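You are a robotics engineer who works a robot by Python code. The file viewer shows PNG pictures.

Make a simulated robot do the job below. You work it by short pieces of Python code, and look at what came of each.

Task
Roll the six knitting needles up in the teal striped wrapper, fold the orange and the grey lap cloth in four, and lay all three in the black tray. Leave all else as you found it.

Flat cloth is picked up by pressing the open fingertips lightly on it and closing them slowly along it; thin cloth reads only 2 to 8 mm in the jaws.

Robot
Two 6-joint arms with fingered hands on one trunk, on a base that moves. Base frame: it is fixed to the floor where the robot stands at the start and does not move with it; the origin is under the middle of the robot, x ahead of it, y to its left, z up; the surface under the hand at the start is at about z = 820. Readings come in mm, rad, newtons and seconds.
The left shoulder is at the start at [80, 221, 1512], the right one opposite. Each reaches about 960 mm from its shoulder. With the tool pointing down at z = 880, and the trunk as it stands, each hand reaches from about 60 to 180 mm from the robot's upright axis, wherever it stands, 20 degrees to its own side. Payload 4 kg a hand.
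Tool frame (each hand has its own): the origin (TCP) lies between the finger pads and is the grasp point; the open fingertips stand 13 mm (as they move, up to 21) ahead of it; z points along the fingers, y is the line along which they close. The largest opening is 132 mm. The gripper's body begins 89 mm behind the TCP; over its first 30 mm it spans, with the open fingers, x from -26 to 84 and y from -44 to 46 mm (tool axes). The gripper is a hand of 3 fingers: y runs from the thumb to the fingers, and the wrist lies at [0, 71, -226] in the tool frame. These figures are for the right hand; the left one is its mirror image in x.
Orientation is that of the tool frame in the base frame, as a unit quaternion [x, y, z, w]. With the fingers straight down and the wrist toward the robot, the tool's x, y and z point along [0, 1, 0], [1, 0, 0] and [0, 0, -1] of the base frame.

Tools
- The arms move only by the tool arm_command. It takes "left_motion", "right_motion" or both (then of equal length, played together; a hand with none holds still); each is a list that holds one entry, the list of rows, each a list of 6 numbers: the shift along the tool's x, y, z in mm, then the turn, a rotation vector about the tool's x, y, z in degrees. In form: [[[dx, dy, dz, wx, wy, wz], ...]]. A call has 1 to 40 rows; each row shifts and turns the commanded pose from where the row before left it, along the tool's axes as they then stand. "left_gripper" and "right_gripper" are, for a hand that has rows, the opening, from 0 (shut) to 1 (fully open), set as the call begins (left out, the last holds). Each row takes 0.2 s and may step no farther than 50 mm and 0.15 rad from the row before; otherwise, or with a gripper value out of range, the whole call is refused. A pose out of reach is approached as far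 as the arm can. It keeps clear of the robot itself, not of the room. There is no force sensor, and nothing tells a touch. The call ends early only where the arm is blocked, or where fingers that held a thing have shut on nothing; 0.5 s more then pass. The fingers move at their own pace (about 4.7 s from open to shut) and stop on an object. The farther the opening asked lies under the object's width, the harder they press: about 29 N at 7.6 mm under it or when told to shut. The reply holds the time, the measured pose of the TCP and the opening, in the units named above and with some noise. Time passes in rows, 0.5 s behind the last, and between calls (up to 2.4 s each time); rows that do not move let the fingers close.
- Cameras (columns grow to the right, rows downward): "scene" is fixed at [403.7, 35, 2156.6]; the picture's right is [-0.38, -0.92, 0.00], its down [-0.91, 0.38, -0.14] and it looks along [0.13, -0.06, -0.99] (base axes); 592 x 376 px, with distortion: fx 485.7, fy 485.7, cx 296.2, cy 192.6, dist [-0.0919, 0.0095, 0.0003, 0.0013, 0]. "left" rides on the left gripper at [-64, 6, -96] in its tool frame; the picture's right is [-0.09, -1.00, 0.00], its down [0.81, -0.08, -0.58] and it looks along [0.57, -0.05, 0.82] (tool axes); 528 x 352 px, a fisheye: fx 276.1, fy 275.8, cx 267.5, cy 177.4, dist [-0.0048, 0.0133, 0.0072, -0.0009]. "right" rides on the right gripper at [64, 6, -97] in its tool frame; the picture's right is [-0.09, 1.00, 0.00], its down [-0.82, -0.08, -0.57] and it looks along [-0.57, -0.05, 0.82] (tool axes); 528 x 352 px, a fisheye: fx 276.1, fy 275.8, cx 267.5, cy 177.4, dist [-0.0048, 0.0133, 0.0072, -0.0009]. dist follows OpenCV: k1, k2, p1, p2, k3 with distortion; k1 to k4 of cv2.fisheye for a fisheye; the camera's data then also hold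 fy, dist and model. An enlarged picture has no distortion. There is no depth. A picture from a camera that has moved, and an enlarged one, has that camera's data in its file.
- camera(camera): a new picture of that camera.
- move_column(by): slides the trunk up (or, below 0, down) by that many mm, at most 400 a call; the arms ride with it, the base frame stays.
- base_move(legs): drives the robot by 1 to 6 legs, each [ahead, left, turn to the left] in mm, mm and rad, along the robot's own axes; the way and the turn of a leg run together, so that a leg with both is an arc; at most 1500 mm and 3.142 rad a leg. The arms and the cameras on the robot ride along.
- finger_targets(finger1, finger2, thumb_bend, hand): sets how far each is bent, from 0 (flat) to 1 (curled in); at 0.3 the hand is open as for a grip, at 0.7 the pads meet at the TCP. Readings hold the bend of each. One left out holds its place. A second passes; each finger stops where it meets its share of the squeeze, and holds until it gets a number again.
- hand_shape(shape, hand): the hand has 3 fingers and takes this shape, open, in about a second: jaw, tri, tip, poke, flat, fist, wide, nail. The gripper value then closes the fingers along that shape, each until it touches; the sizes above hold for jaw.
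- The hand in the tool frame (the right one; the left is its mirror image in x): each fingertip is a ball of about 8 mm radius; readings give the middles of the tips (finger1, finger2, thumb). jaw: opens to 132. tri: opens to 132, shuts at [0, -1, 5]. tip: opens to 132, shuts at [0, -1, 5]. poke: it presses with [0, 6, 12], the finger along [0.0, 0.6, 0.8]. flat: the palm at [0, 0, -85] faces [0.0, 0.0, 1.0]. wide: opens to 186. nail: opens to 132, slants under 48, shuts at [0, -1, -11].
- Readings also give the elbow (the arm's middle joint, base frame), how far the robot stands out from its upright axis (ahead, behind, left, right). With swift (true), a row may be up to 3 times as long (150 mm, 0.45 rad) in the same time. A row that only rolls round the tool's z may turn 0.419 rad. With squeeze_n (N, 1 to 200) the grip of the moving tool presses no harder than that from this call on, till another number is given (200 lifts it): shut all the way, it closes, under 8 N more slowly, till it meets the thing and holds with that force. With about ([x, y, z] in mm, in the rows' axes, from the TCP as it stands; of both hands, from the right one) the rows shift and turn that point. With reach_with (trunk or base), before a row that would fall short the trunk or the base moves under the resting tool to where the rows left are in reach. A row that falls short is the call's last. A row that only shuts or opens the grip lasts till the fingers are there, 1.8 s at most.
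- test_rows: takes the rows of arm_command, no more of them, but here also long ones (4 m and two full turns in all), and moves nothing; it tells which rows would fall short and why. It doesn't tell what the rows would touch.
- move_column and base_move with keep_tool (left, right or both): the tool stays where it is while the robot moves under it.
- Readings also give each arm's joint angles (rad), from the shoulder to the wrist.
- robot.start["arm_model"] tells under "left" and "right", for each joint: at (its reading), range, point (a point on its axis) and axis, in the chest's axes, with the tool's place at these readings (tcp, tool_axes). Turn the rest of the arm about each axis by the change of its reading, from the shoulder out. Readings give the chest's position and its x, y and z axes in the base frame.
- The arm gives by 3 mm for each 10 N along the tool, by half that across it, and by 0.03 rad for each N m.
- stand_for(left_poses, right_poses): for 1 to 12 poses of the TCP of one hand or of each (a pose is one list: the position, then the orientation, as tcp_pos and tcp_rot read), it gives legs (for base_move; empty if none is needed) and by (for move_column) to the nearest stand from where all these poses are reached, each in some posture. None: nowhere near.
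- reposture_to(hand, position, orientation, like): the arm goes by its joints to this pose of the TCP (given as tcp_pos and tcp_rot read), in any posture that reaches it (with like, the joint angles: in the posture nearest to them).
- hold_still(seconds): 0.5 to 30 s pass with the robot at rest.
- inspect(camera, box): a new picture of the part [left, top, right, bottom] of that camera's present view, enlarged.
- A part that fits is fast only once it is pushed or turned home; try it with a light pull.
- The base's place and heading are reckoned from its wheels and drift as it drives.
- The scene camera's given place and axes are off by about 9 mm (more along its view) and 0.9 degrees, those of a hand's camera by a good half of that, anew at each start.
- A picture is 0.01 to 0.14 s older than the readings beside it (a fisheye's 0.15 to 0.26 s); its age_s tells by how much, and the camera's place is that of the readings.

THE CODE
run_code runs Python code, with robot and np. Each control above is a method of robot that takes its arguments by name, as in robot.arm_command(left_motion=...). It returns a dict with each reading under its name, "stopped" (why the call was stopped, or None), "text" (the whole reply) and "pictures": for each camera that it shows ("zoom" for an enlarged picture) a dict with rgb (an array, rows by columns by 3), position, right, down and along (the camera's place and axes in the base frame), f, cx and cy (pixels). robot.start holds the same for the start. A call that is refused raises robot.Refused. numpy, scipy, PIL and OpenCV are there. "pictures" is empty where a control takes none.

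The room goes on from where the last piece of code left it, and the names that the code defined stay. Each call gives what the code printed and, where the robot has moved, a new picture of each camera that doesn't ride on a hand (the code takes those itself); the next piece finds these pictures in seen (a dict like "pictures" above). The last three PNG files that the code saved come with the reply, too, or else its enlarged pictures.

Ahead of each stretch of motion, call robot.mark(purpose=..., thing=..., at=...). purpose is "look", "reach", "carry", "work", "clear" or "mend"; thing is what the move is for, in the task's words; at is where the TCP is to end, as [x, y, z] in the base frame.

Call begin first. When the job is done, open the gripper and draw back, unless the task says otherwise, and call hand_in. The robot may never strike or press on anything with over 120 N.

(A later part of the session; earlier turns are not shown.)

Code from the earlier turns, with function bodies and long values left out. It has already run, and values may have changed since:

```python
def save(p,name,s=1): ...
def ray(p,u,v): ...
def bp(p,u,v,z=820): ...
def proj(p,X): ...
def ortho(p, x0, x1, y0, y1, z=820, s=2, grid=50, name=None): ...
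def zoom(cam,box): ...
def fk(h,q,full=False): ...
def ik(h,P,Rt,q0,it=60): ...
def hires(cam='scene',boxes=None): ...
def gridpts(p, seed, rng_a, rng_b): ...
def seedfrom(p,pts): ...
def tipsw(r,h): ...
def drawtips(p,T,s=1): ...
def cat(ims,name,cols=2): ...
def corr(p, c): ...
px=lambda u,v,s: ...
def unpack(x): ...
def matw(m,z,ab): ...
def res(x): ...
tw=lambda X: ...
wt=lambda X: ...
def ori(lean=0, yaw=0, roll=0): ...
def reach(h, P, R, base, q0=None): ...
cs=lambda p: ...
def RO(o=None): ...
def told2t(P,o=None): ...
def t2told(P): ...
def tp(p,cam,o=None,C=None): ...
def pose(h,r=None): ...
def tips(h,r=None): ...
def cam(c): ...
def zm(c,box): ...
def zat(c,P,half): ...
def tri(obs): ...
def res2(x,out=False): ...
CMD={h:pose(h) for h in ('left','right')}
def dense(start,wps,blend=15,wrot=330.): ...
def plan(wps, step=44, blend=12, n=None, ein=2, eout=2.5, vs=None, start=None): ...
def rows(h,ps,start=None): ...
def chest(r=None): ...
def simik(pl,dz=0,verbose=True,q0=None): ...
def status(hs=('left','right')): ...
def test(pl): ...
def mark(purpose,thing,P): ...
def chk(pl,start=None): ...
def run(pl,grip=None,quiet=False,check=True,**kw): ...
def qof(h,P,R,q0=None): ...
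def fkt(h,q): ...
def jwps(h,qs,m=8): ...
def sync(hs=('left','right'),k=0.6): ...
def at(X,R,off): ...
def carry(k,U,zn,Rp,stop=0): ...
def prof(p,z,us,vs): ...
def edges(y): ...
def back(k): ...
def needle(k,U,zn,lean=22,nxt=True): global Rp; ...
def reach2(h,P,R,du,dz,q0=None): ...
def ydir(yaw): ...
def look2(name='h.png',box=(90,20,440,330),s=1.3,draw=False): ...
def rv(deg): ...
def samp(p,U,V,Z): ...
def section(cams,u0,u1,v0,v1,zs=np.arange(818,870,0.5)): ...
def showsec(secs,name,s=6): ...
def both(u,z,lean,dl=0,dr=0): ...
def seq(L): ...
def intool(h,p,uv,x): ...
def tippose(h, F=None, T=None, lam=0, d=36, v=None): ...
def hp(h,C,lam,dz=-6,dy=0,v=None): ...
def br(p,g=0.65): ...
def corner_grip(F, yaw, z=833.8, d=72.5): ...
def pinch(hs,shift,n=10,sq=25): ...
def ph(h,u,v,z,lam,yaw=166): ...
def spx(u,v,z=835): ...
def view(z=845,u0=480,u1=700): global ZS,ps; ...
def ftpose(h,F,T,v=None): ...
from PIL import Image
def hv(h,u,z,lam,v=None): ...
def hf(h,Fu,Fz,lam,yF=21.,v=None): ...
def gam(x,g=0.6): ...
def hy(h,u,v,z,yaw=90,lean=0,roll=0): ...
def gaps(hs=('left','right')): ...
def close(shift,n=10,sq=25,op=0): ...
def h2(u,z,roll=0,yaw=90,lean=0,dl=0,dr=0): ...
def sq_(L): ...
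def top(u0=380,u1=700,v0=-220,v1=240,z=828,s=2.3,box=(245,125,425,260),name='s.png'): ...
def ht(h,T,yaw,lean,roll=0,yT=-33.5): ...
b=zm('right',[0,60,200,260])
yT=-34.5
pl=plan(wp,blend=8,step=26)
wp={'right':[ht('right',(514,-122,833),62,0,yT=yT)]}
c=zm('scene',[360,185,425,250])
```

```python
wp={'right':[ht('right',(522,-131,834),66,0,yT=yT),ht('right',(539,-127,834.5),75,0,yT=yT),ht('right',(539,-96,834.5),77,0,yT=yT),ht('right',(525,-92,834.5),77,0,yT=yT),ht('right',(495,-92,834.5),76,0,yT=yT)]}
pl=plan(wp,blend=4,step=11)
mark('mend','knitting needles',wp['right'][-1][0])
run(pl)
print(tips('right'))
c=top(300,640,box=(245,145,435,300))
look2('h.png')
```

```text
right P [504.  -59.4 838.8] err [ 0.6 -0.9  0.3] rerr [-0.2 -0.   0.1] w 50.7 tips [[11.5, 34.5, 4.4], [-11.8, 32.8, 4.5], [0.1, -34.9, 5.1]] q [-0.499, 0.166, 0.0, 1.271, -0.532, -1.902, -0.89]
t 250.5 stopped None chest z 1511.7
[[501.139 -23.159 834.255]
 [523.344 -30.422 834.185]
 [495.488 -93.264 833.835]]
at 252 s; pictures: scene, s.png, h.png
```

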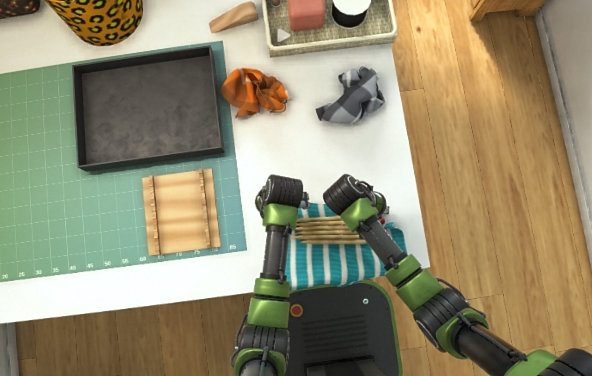

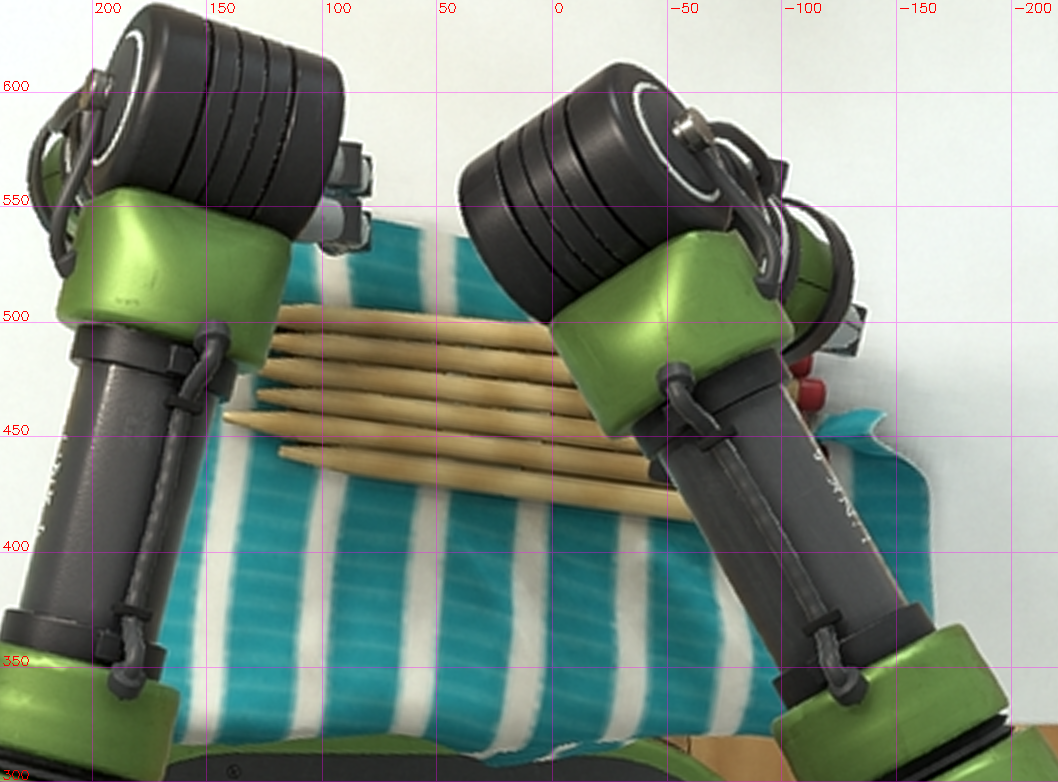

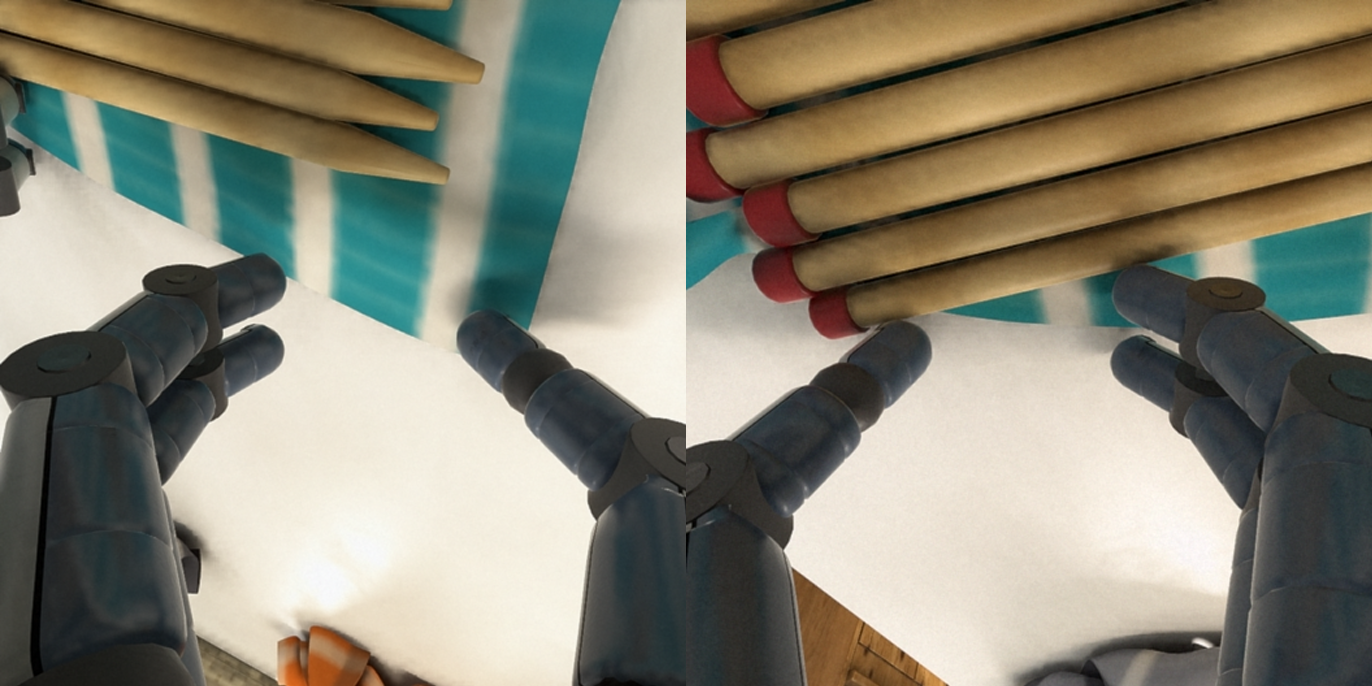

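```python
b=zm('right',[110,40,430,220]); a=zm('left',[90,60,330,220])
ib=ortho(b,440,560,-150,50,z=822.5,s=5,grid=10); ia=ortho(a,450,570,-20,180,z=822.5,s=5,grid=10)
cat([np.array(ib),np.array(ia)],'o.png',cols=1)
print(tips('left'))
```

```text
[[531.916  95.987 854.616]
 [556.015  95.7   855.248]
 [543.712 159.362 831.048]]
at 252 s; pictures: o.png
```

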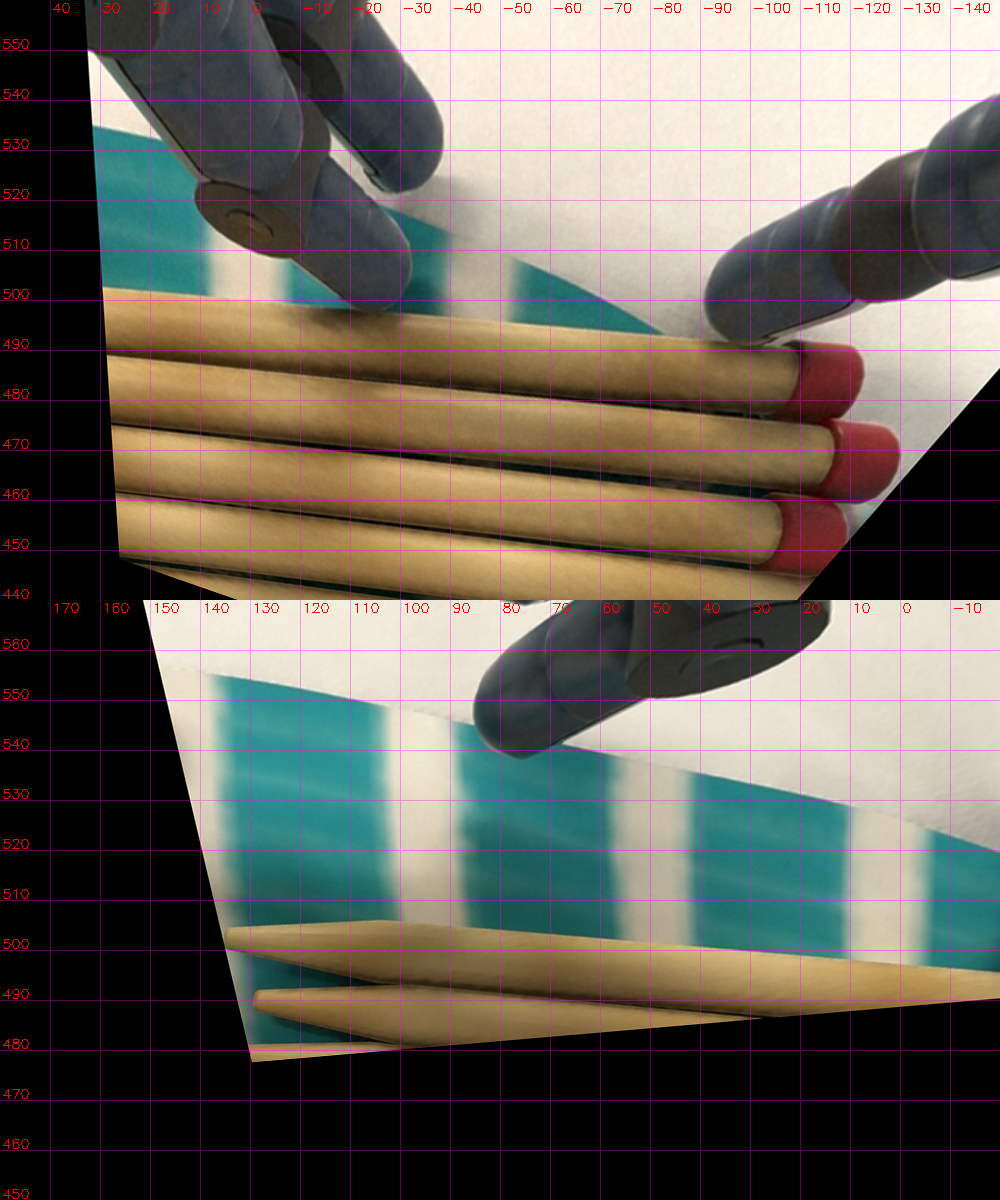

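```python
wp={'left':[ht('left',(543,158,830.4),90,27),ht('left',(543,158,830.4),90,30),ht('left',(543,158,830.4),90,30)],
    'right':[ht('right',(500,-78,836),76,0,yT=yT),ht('right',(502,-54,835),76,0,yT=yT),ht('right',(501.5,-52,829.8),76,0,yT=yT)]}
pl=plan(wp,blend=2,n=7)
mark('reach','teal striped wrapper',wp['right'][-1][0])
run(pl)
print(tips('right'))
yd=CMD['right'][1][:,1]
close({'right':-14*yd},n=10)
look2('h.png')
c=top(300,640,box=(245,145,435,300))
```

```text
left P [542.9 131.4 852.1] err [-0.1  0.4  1.5] rerr [ 0.2 -0.   0. ] w 49.8 tips [[-11.6, 33.0, 5.6], [12.5, 33.5, 5.2], [-0.3, -34.0, 4.6]] q [-0.154, 0.075, 0.0, 1.44, -0.176, -1.545, -1.401]
right P [510.9 -18.9 835.1] err [ 1.  -0.4  1.3] rerr [-0.1 -0.1 -0.1] w 50.4 tips [[11.7, 32.3, 4.9], [-11.8, 32.8, 4.5], [-0.1, -34.2, 3.9]] q [-0.569, 0.25, 0.0, 1.15, -0.492, -1.901, -0.806]
t 254.0 stopped None chest z 1511.7
[[507.399  15.251 830.126]
 [530.314  10.021 830.582]
 [502.668 -52.12  831.249]]
right P [507.9 -31.4 835.8] err [1.5 0.7 2. ] rerr [-0.1 -0.   0.1] w 0.0 tips [[11.7, 8.4, 5.8], [-11.6, -0.2, 3.2], [0.2, -4.0, 4.3]] q [-0.548, 0.22, 0.0, 1.19, -0.504, -1.902, -0.833]
t 258.7 stopped None chest z 1511.6
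gaps {'right': (np.float64(12.4), np.float64(3.8))}
at 259 s; pictures: scene, h.png, s.png
```

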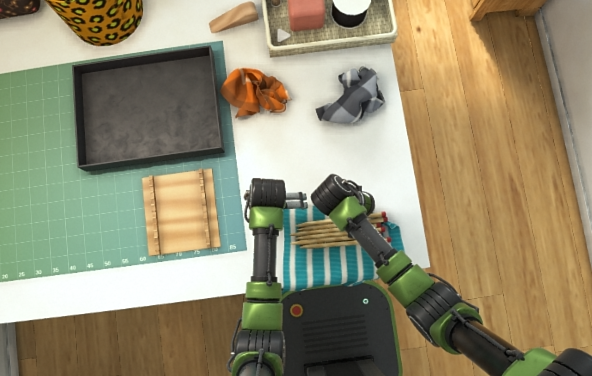

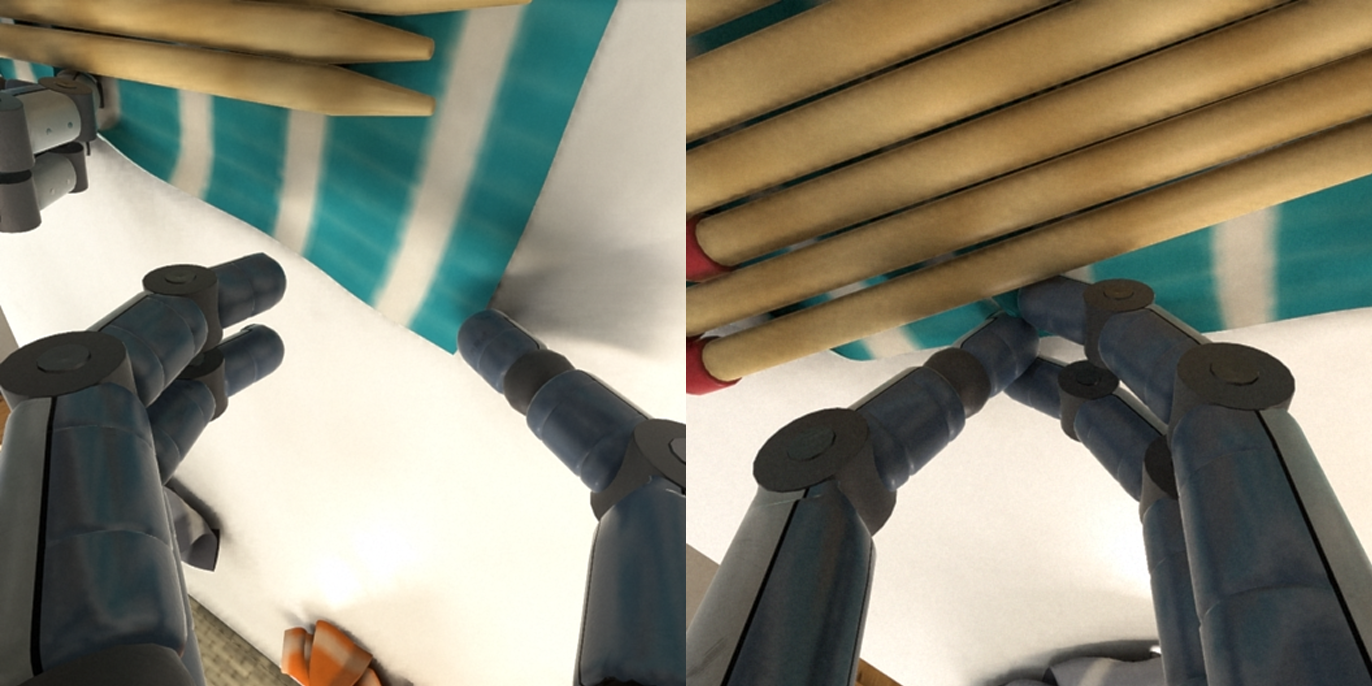

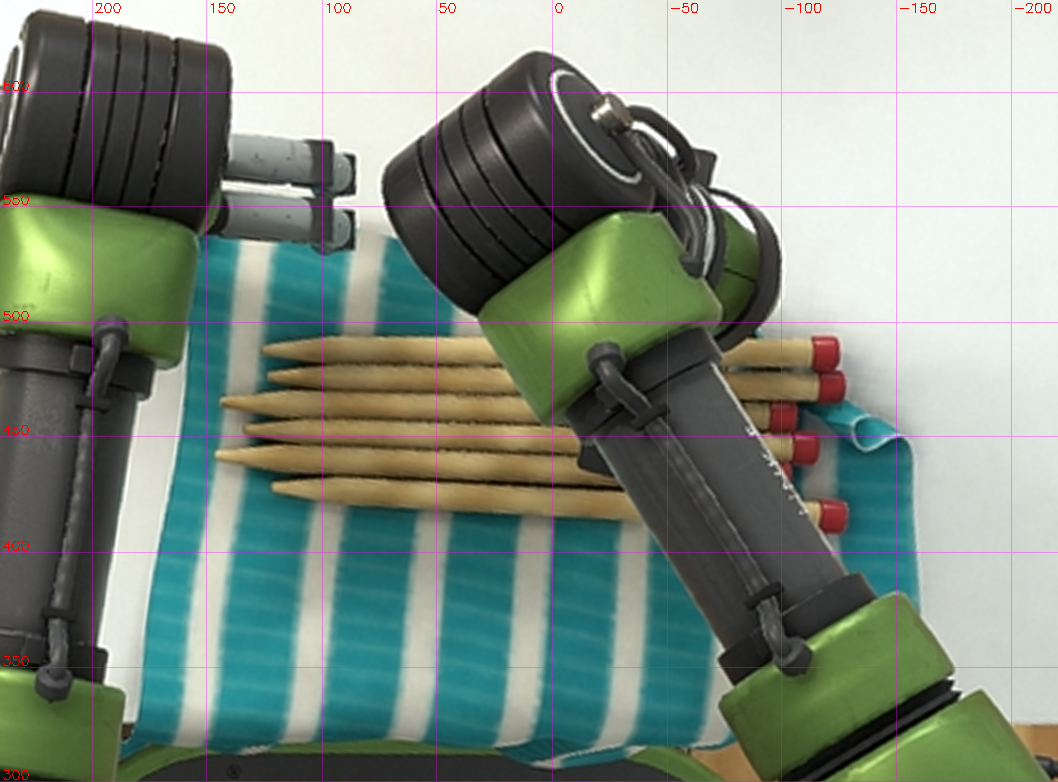

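```python
wp={'left':[ht('left',(546,156,830.2),90,24),ht('left',(580,156,830.2),90,19),ht('left',(625,156,830.2),90,19)],
    'right':[hy('right',530,-34,842,80,5),hy('right',572,-38,844,85,10),hy('right',620,-42,845,88,10)]}
pl=plan(wp,blend=8,step=16)
simik(pl)
mark('mend','teal striped wrapper',wp['right'][-1][0])
run(pl)
print(gaps(('right',)))
look2('h.png')
c=top(300,680,box=(245,135,435,300))
```

```text
left n 11 max err 0.2 at 1 qmin [-0.24  0.09  0.    1.04 -0.36 -1.57 -1.4 ] qmax [-0.16  0.36  0.    1.41 -0.18 -1.5  -1.29] dq 0.06
right n 11 max err 0.2 at 9 qmin [-0.54  0.23  0.    0.92 -0.5  -1.88 -1.13] qmax [-0.37  0.44  0.    1.2  -0.46 -1.57 -0.84] dq 0.06
left P [625.  125.6 845.6] err [-0.  -0.   0.7] rerr [ 0.2 -0.2  0. ] w 50.7 tips [[-11.6, 33.0, 5.6], [12.5, 33.5, 5.2], [0.0, -33.9, 4.4]] q [-0.227, 0.342, 0.0, 1.08, -0.361, -1.513, -1.297]
right P [619.9 -43.2 844.6] err [-0.1 -1.2 -0.4] rerr [-0.   0.2 -0.3] w 0.0 tips [[11.7, 8.4, 5.8], [-11.6, -0.2, 3.2], [0.2, -4.0, 4.3]] q [-0.37, 0.419, 0.0, 0.955, -0.48, -1.592, -1.129]
t 262.0 stopped None chest z 1511.6
{'right': (np.float64(12.4), np.float64(3.8))}
at 262 s; pictures: scene, h.png, s.png
```

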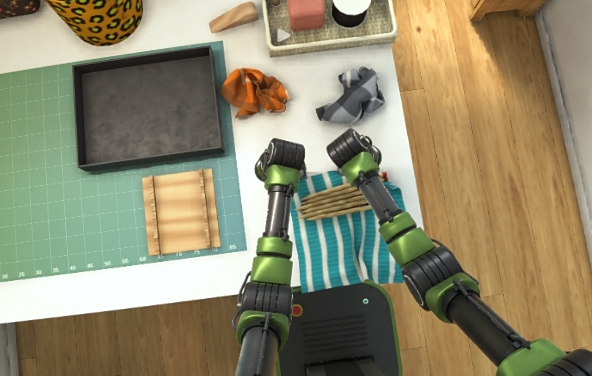

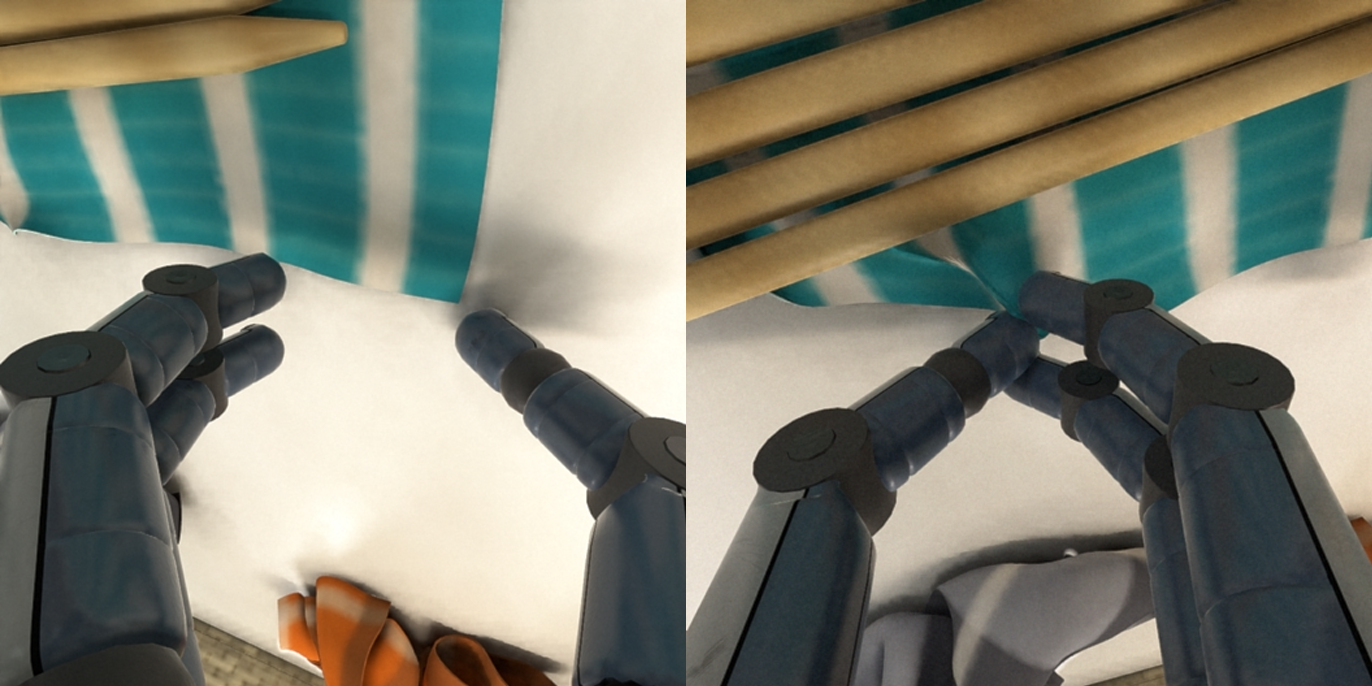

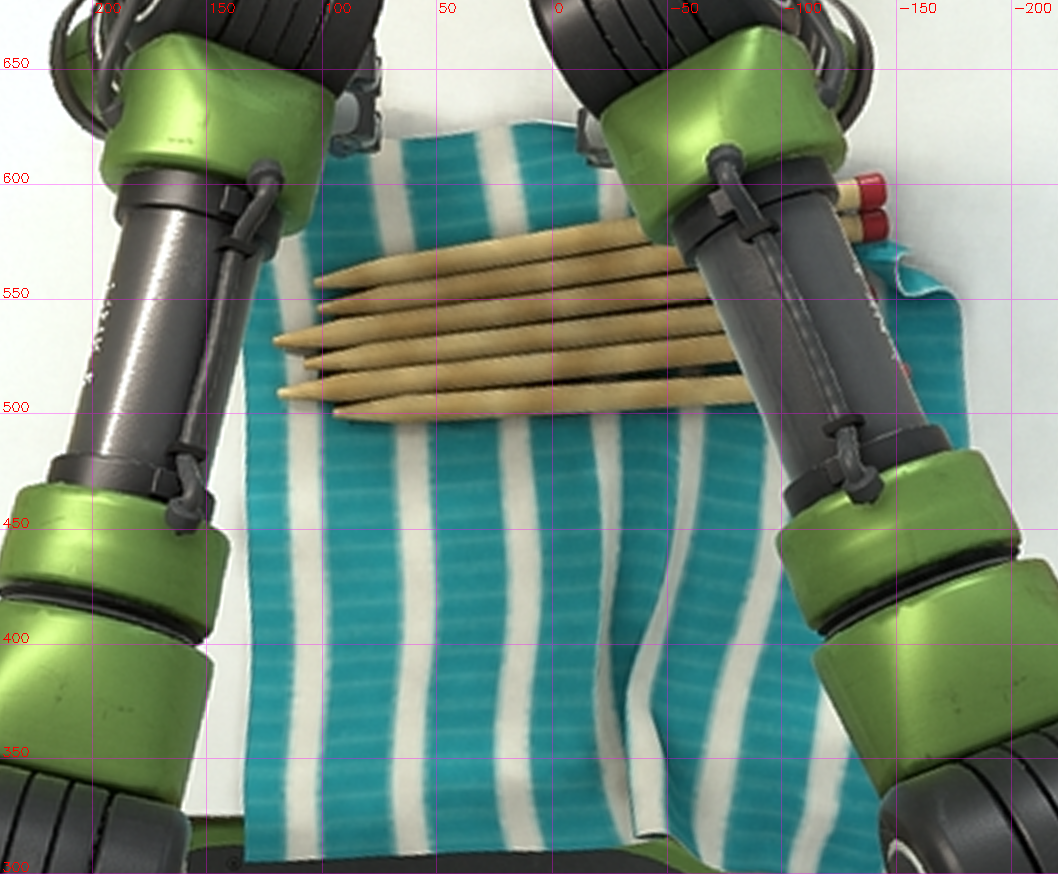

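```python
wp={'left':[ht('left',(625,156,845),90,19),ht('left',(615,160,858),90,19),ht('left',(605,162,865),90,19)],
    'right':[hy('right',610,-43,868,90,10,5),hy('right',585,-43,900,93,10,10),hy('right',556,-43,922,95,10,14)]}
pl=plan(wp,blend=10,step=11)
simik(pl)
mark('mend','knitting needles',wp['right'][-1][0])
run(pl)
print(gaps(('right',)))
look2('h.png')
c=top(300,680,box=(245,135,435,300))
```

```text
left n 12 max err 0.1 at 0 qmin [-0.22  0.27  0.    1.05 -0.36 -1.63 -1.35] qmax [-0.22  0.36  0.    1.28 -0.36 -1.5  -1.3 ] dq 0.03
right n 12 max err 0.1 at 10 qmin [-0.47  0.06  0.    0.95 -0.57 -1.7  -1.18] qmax [-0.37  0.42  0.    1.65 -0.48 -1.58 -1.13] dq 0.09
left P [605.1 131.2 880.6] err [ 0.1 -0.4  0.9] rerr [ 0.1 -0.3  0. ] w 51.3 tips [[-11.6, 33.0, 5.6], [12.5, 33.5, 5.2], [-0.1, -35.4, 4.2]] q [-0.225, 0.257, 0.0, 1.306, -0.361, -1.641, -1.347]
right P [556.2 -44.6 922.8] err [ 0.2 -1.6  0.8] rerr [ 0.2 -0.1 -0.2] w 0.0 tips [[11.7, 8.4, 5.8], [-11.6, -0.2, 3.2], [0.2, -4.0, 4.3]] q [-0.464, 0.051, 0.0, 1.669, -0.571, -1.702, -1.173]
t 265.3 stopped None chest z 1511.6
{'right': (np.float64(12.4), np.float64(3.8))}
at 267 s; pictures: scene, h.png, s.png
```

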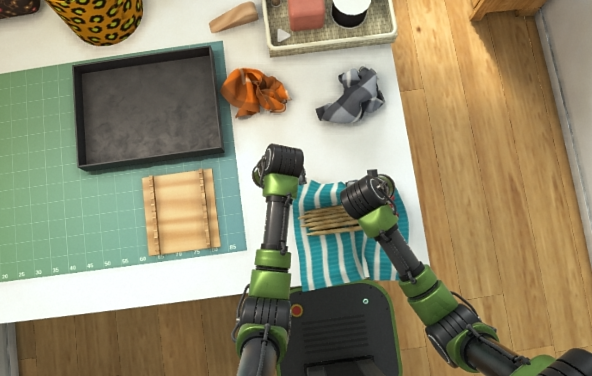

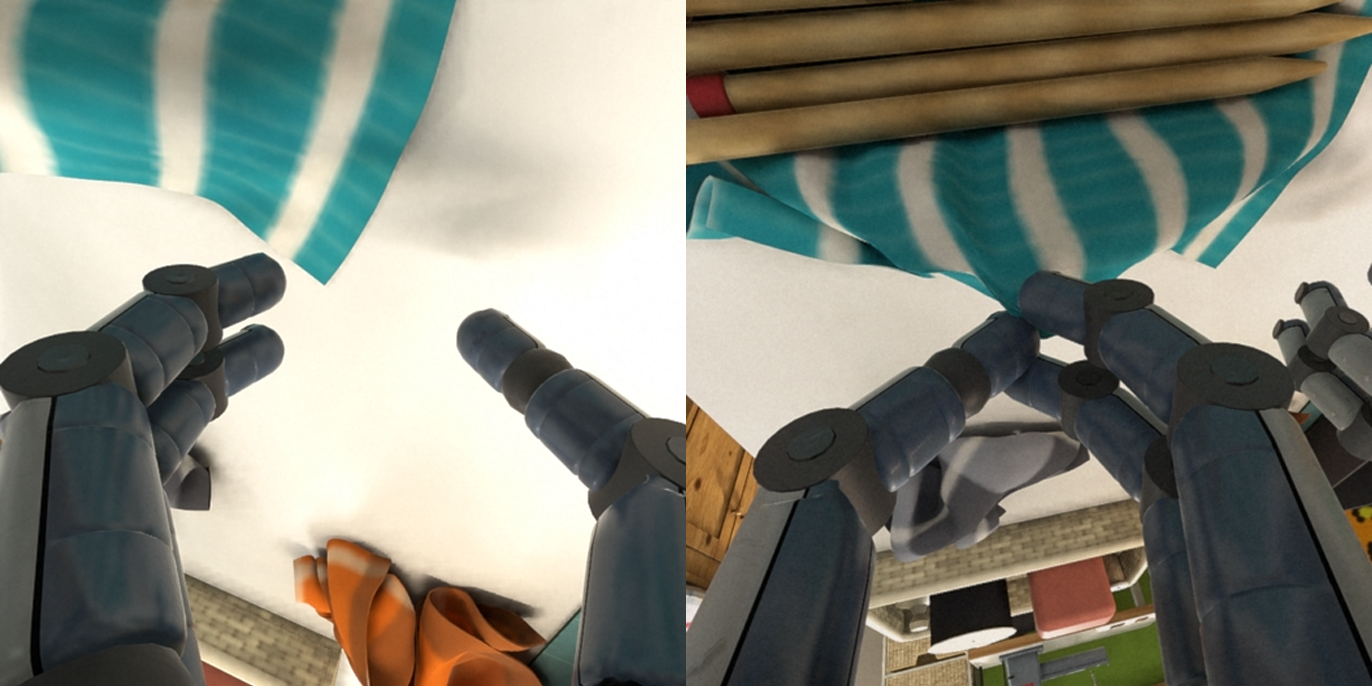

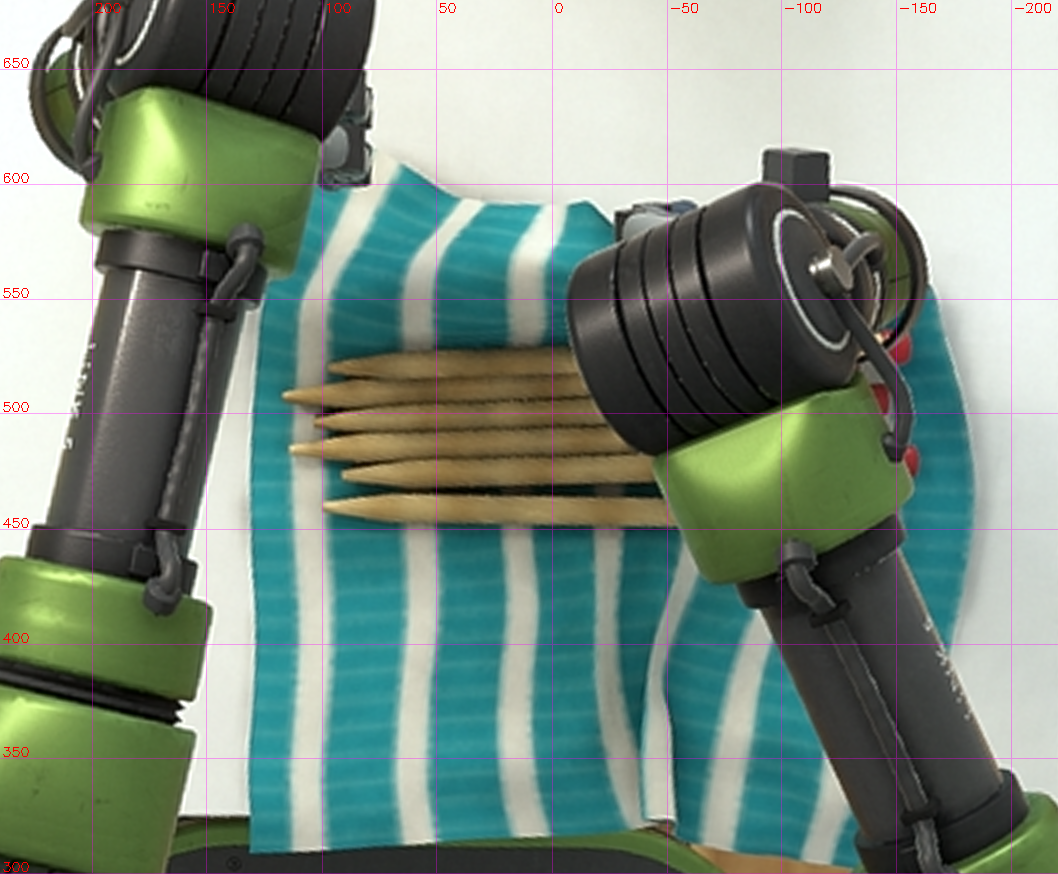

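```python
wp={'right':[hy('right',590,-43,895,93,8,12),hy('right',615,-43,858,90,5,6),hy('right',628,-43,838,90,0,0)]}
pl=plan(wp,blend=10,step=22)
mark('mend','teal striped wrapper',wp['right'][-1][0])
run(pl,quiet=True)
wp={'left':[ht('left',(604,160,866),90,19),ht('left',(602,158,868),90,18),hy('left',600,118,880,90,10)],
    'right':[hy('right',628,-46,841,90,0,0),hy('right',626,-55,872,90,0,0),hy('right',600,-135,882,90,0,0)]}
pl=plan(wp,blend=8,n=11,ein=6,eout=2)
mark('reach','teal striped wrapper',wp['right'][-1][0])
run(pl,{'right':51})
look2('h.png')
c=top(300,680,box=(245,135,435,300))
```

```text
left P [601.1 117.9 880.7] err [ 1.1 -0.1  0.7] rerr [-0.1 -0.1  0. ] w 51.3 tips [[-11.6, 33.0, 5.6], [12.5, 33.5, 5.2], [-0.1, -35.4, 4.2]] q [-0.326, 0.288, 0.0, 1.258, -0.496, -1.71, -1.264]
right P [ 600.6 -136.6  881.8] err [ 0.6 -1.6 -0.2] rerr [ 0.  -0.2 -0.2] w 50.7 tips [[12.1, 33.7, 5.2], [-12.5, 32.3, 5.0], [-0.3, -35.4, 4.0]] q [-0.281, 0.274, 0.0, 1.255, -0.675, -1.709, -1.328]
t 272.5 stopped None chest z 1511.6
at 272 s; pictures: scene, h.png, s.png
```

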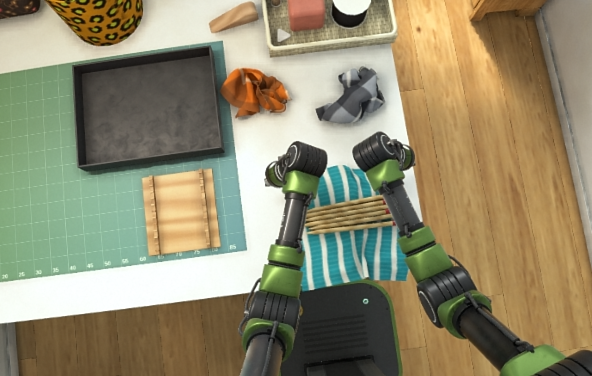

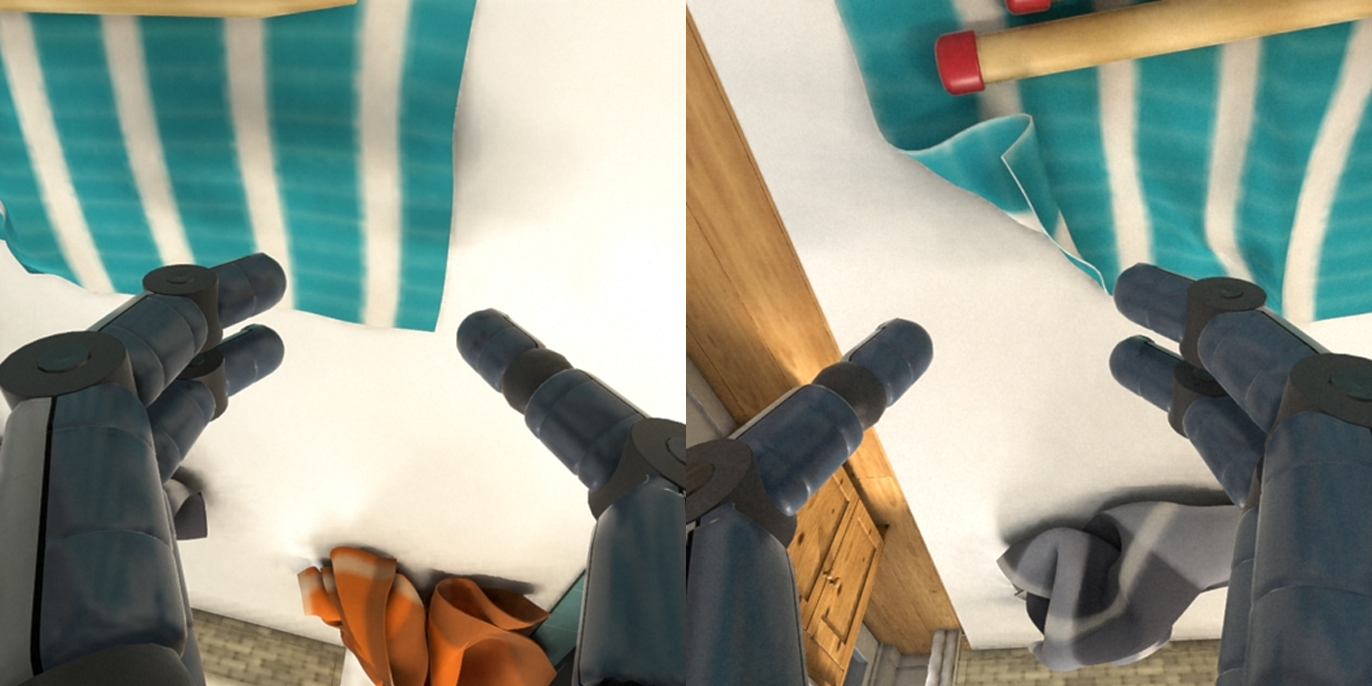

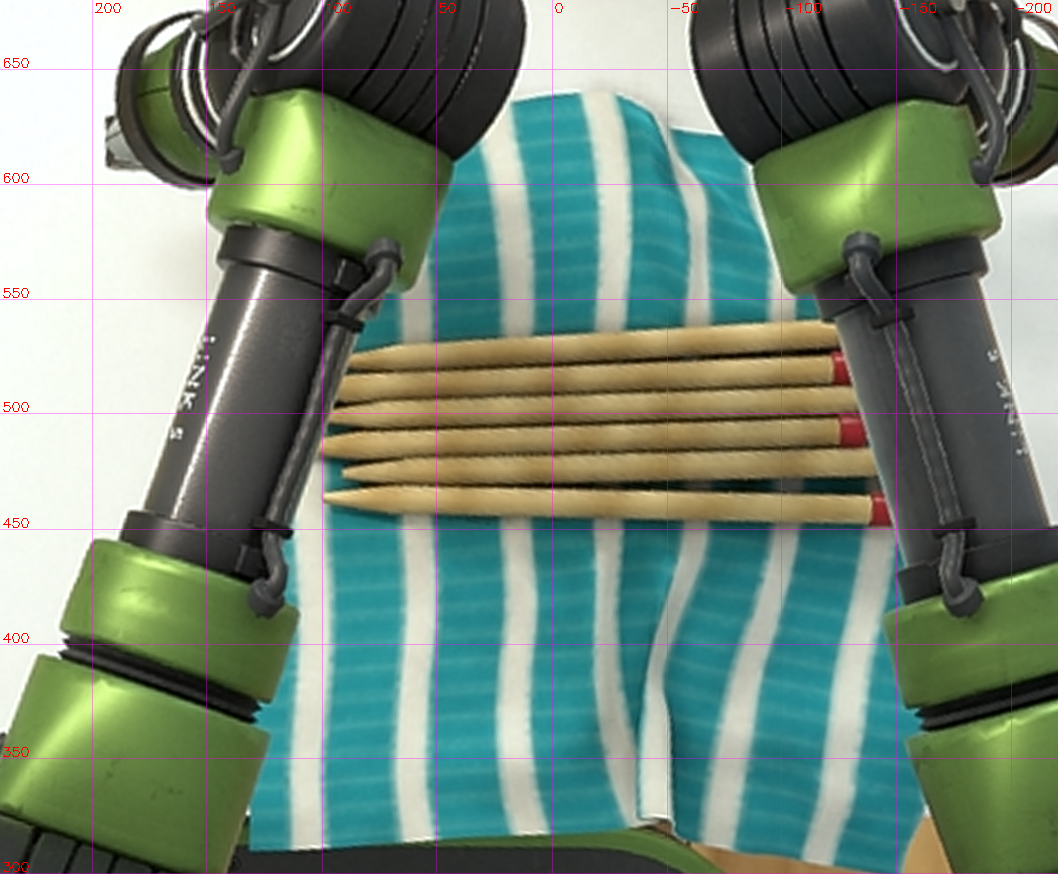

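```python
b=zm('right',[100,10,360,220]); a=zm('left',[130,10,390,220])
ia=ortho(a,520,660,-10,170,z=822.5,s=3.5,grid=10); ib=ortho(b,520,660,-200,-20,z=822.5,s=3.5,grid=10)
cat([np.array(ia),np.array(ib)],'o.png',cols=2)
b2=zm('right',[150,50,290,190]); Image.fromarray(b2['rgb']).resize((900,900),Image.LANCZOS).save('h.png')
l2=zat('left',[575,-135,830],16); Image.fromarray(l2['rgb']).save('h2.png')
```

```text
at 272 s; pictures: o.png, h.png, h2.png
```

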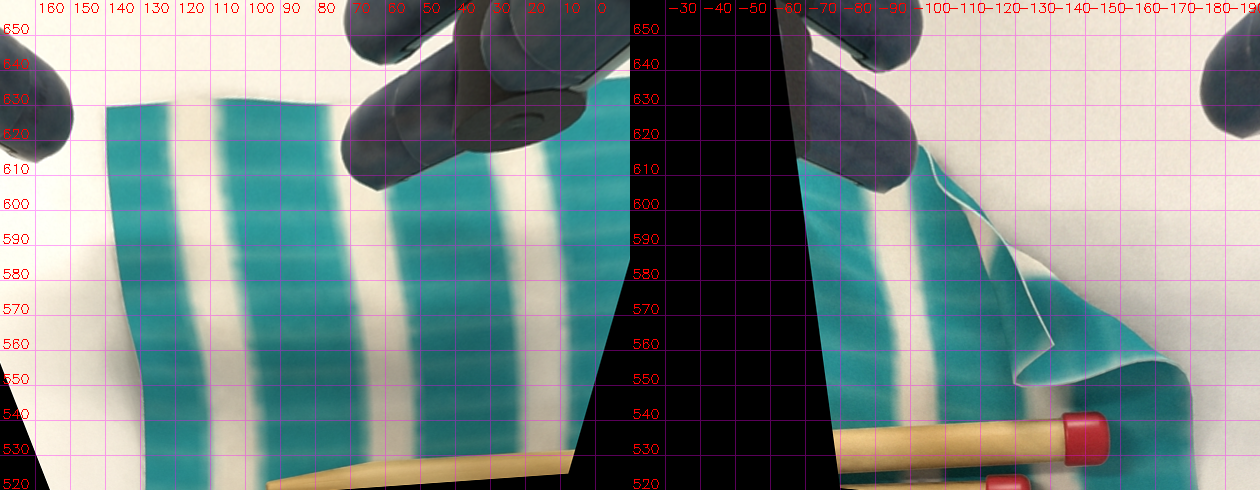

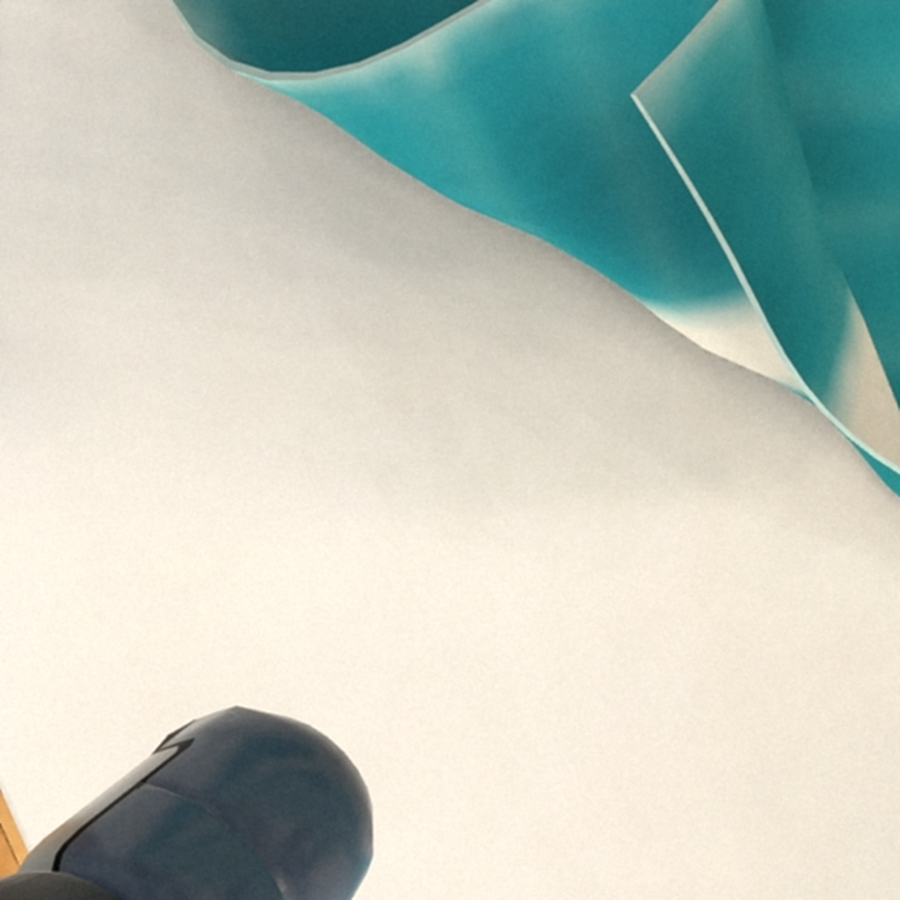

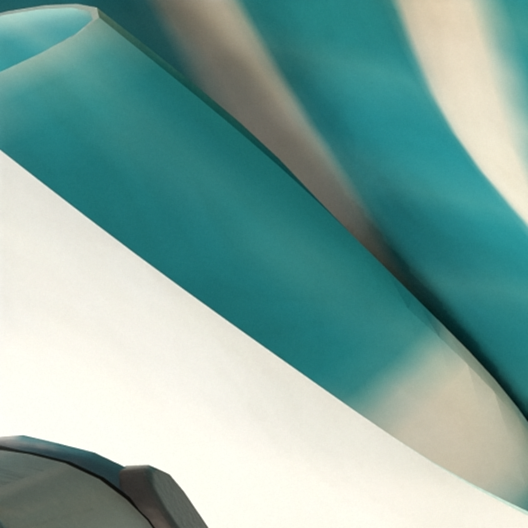

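```python
wp={'left':[hy('left',613,101,858,90,3),hy('left',615,99,833.8,90)],
    'right':[hy('right',579,-132,862,110),hy('right',577,-131,836.5,115)]}
pl=plan(wp,blend=8,n=6)
mark('reach','teal striped wrapper',wp['left'][-1][0])
run(pl,quiet=True)
look2('h0.png')
yd=CMD['right'][1][:,1]
close({'left':(0,-1,0),'right':-8*yd},n=10)
look2('h.png')
```

```text
left P [615.6  97.9 835.2] err [ 0.6 -0.1  1.4] rerr [ 0.  -0.2  0.1] w 0.0 tips [[-12.6, 4.2, 4.6], [12.5, 3.2, 4.4], [0.3, -7.0, 2.9]] q [-0.426, 0.468, 0.0, 0.819, -0.625, -1.614, -1.052]
right P [ 580.2 -139.2  837. ] err [-0.2 -1.   0.5] rerr [0.  0.3 0. ] w 0.0 tips [[11.7, 2.2, 5.8], [-12.1, 3.9, 5.3], [0.4, -7.2, 5.0]] q [-0.291, 0.155, 0.0, 1.283, -0.705, -1.37, -1.604]
t 279.1 stopped None chest z 1511.6
gaps {'left': (np.float64(11.2), np.float64(10.2)), 'right': (np.float64(9.4), np.float64(11.1))}
at 279 s; pictures: scene, h0.png, h.png
```

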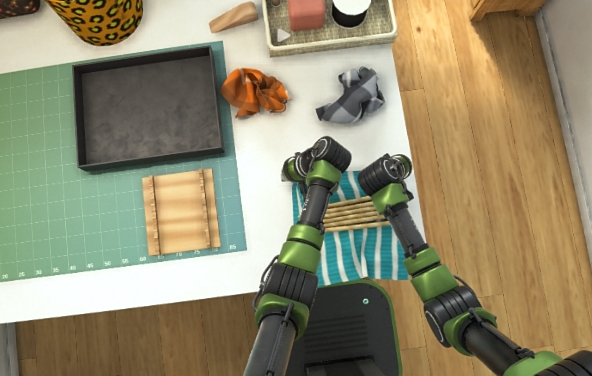

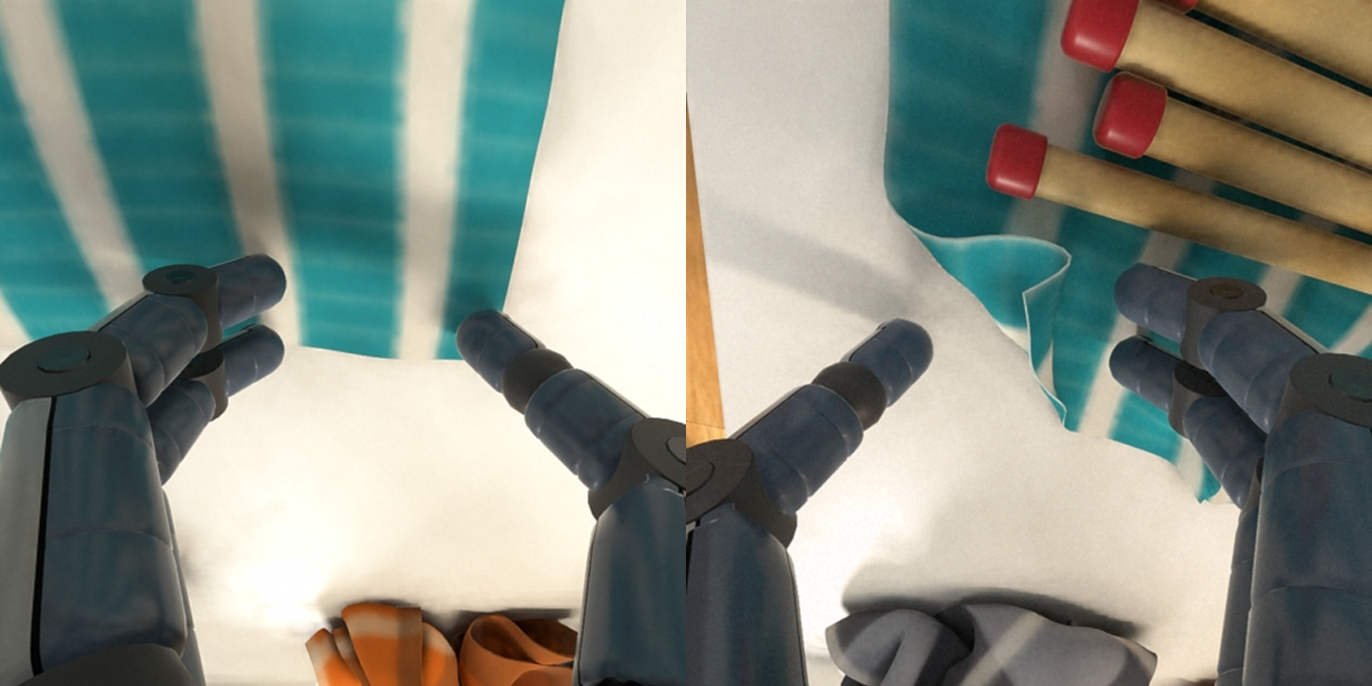

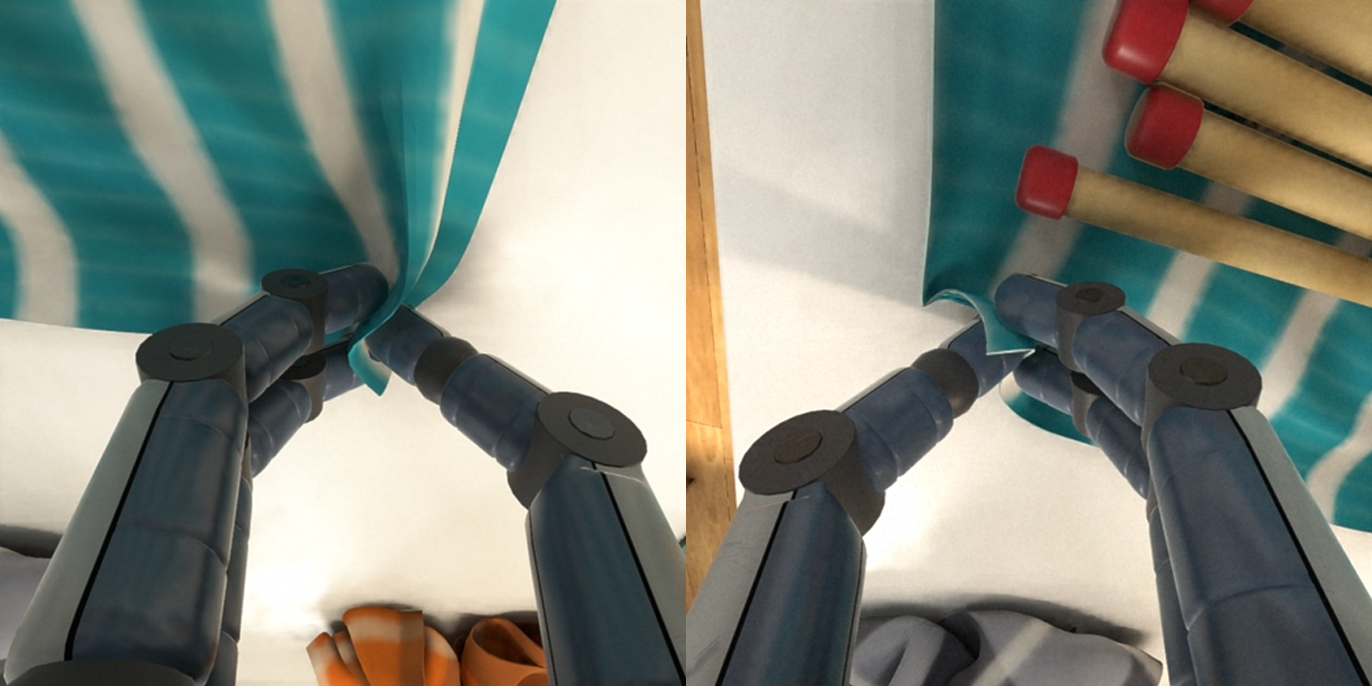

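```python
wp={'left':[hy('left',618,100,840,90,0,4),hy('left',635,106,842,92,0,10),hy('left',668,110,842,95,0,16)],
    'right':[hy('right',603,-152,843,110,0,4),hy('right',636,-161,843,104,0,10),hy('right',676,-160,843,100,0,16)]}
pl=plan(wp,blend=8,step=14)
simik(pl)
mark('work','teal striped wrapper',wp['left'][-1][0])
run(pl)
print(gaps())
look2('h.png')
c=top(300,700,box=(245,135,435,300))
```

```text
left n 12 max err 0.2 at 2 qmin [-0.43  0.39  0.    0.78 -0.76 -1.6  -1.05] qmax [-0.4   0.48  0.    0.95 -0.62 -1.39 -0.97] dq 0.04
right n 12 max err 0.1 at 7 qmin [-0.29  0.17  0.    1.06 -0.76 -1.36 -1.59] qmax [-0.21  0.31  0.    1.26 -0.71 -1.22 -1.23] dq 0.05
left P [668.6 106.6 843.1] err [ 0.6 -3.4  1.1] rerr [-0.2  0.1 -0. ] w 0.0 tips [[-11.7, 5.0, 6.2], [12.1, 3.6, 4.7], [-0.1, -6.5, 3.1]] q [-0.41, 0.389, 0.0, 0.944, -0.75, -1.403, -0.977]
right P [ 675.9 -159.4  842.9] err [-0.1  0.6 -0.1] rerr [0.2 0.2 0.4] w 0.0 tips [[11.7, 2.2, 5.8], [-11.6, 8.9, 7.6], [0.3, -5.9, 4.1]] q [-0.206, 0.29, 0.0, 1.091, -0.752, -1.227, -1.244]
t 281.9 stopped None chest z 1511.6
{'left': (np.float64(11.5), np.float64(10.1)), 'right': (np.float64(8.1), np.float64(14.8))}
at 282 s; pictures: scene, h.png, s.png
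```

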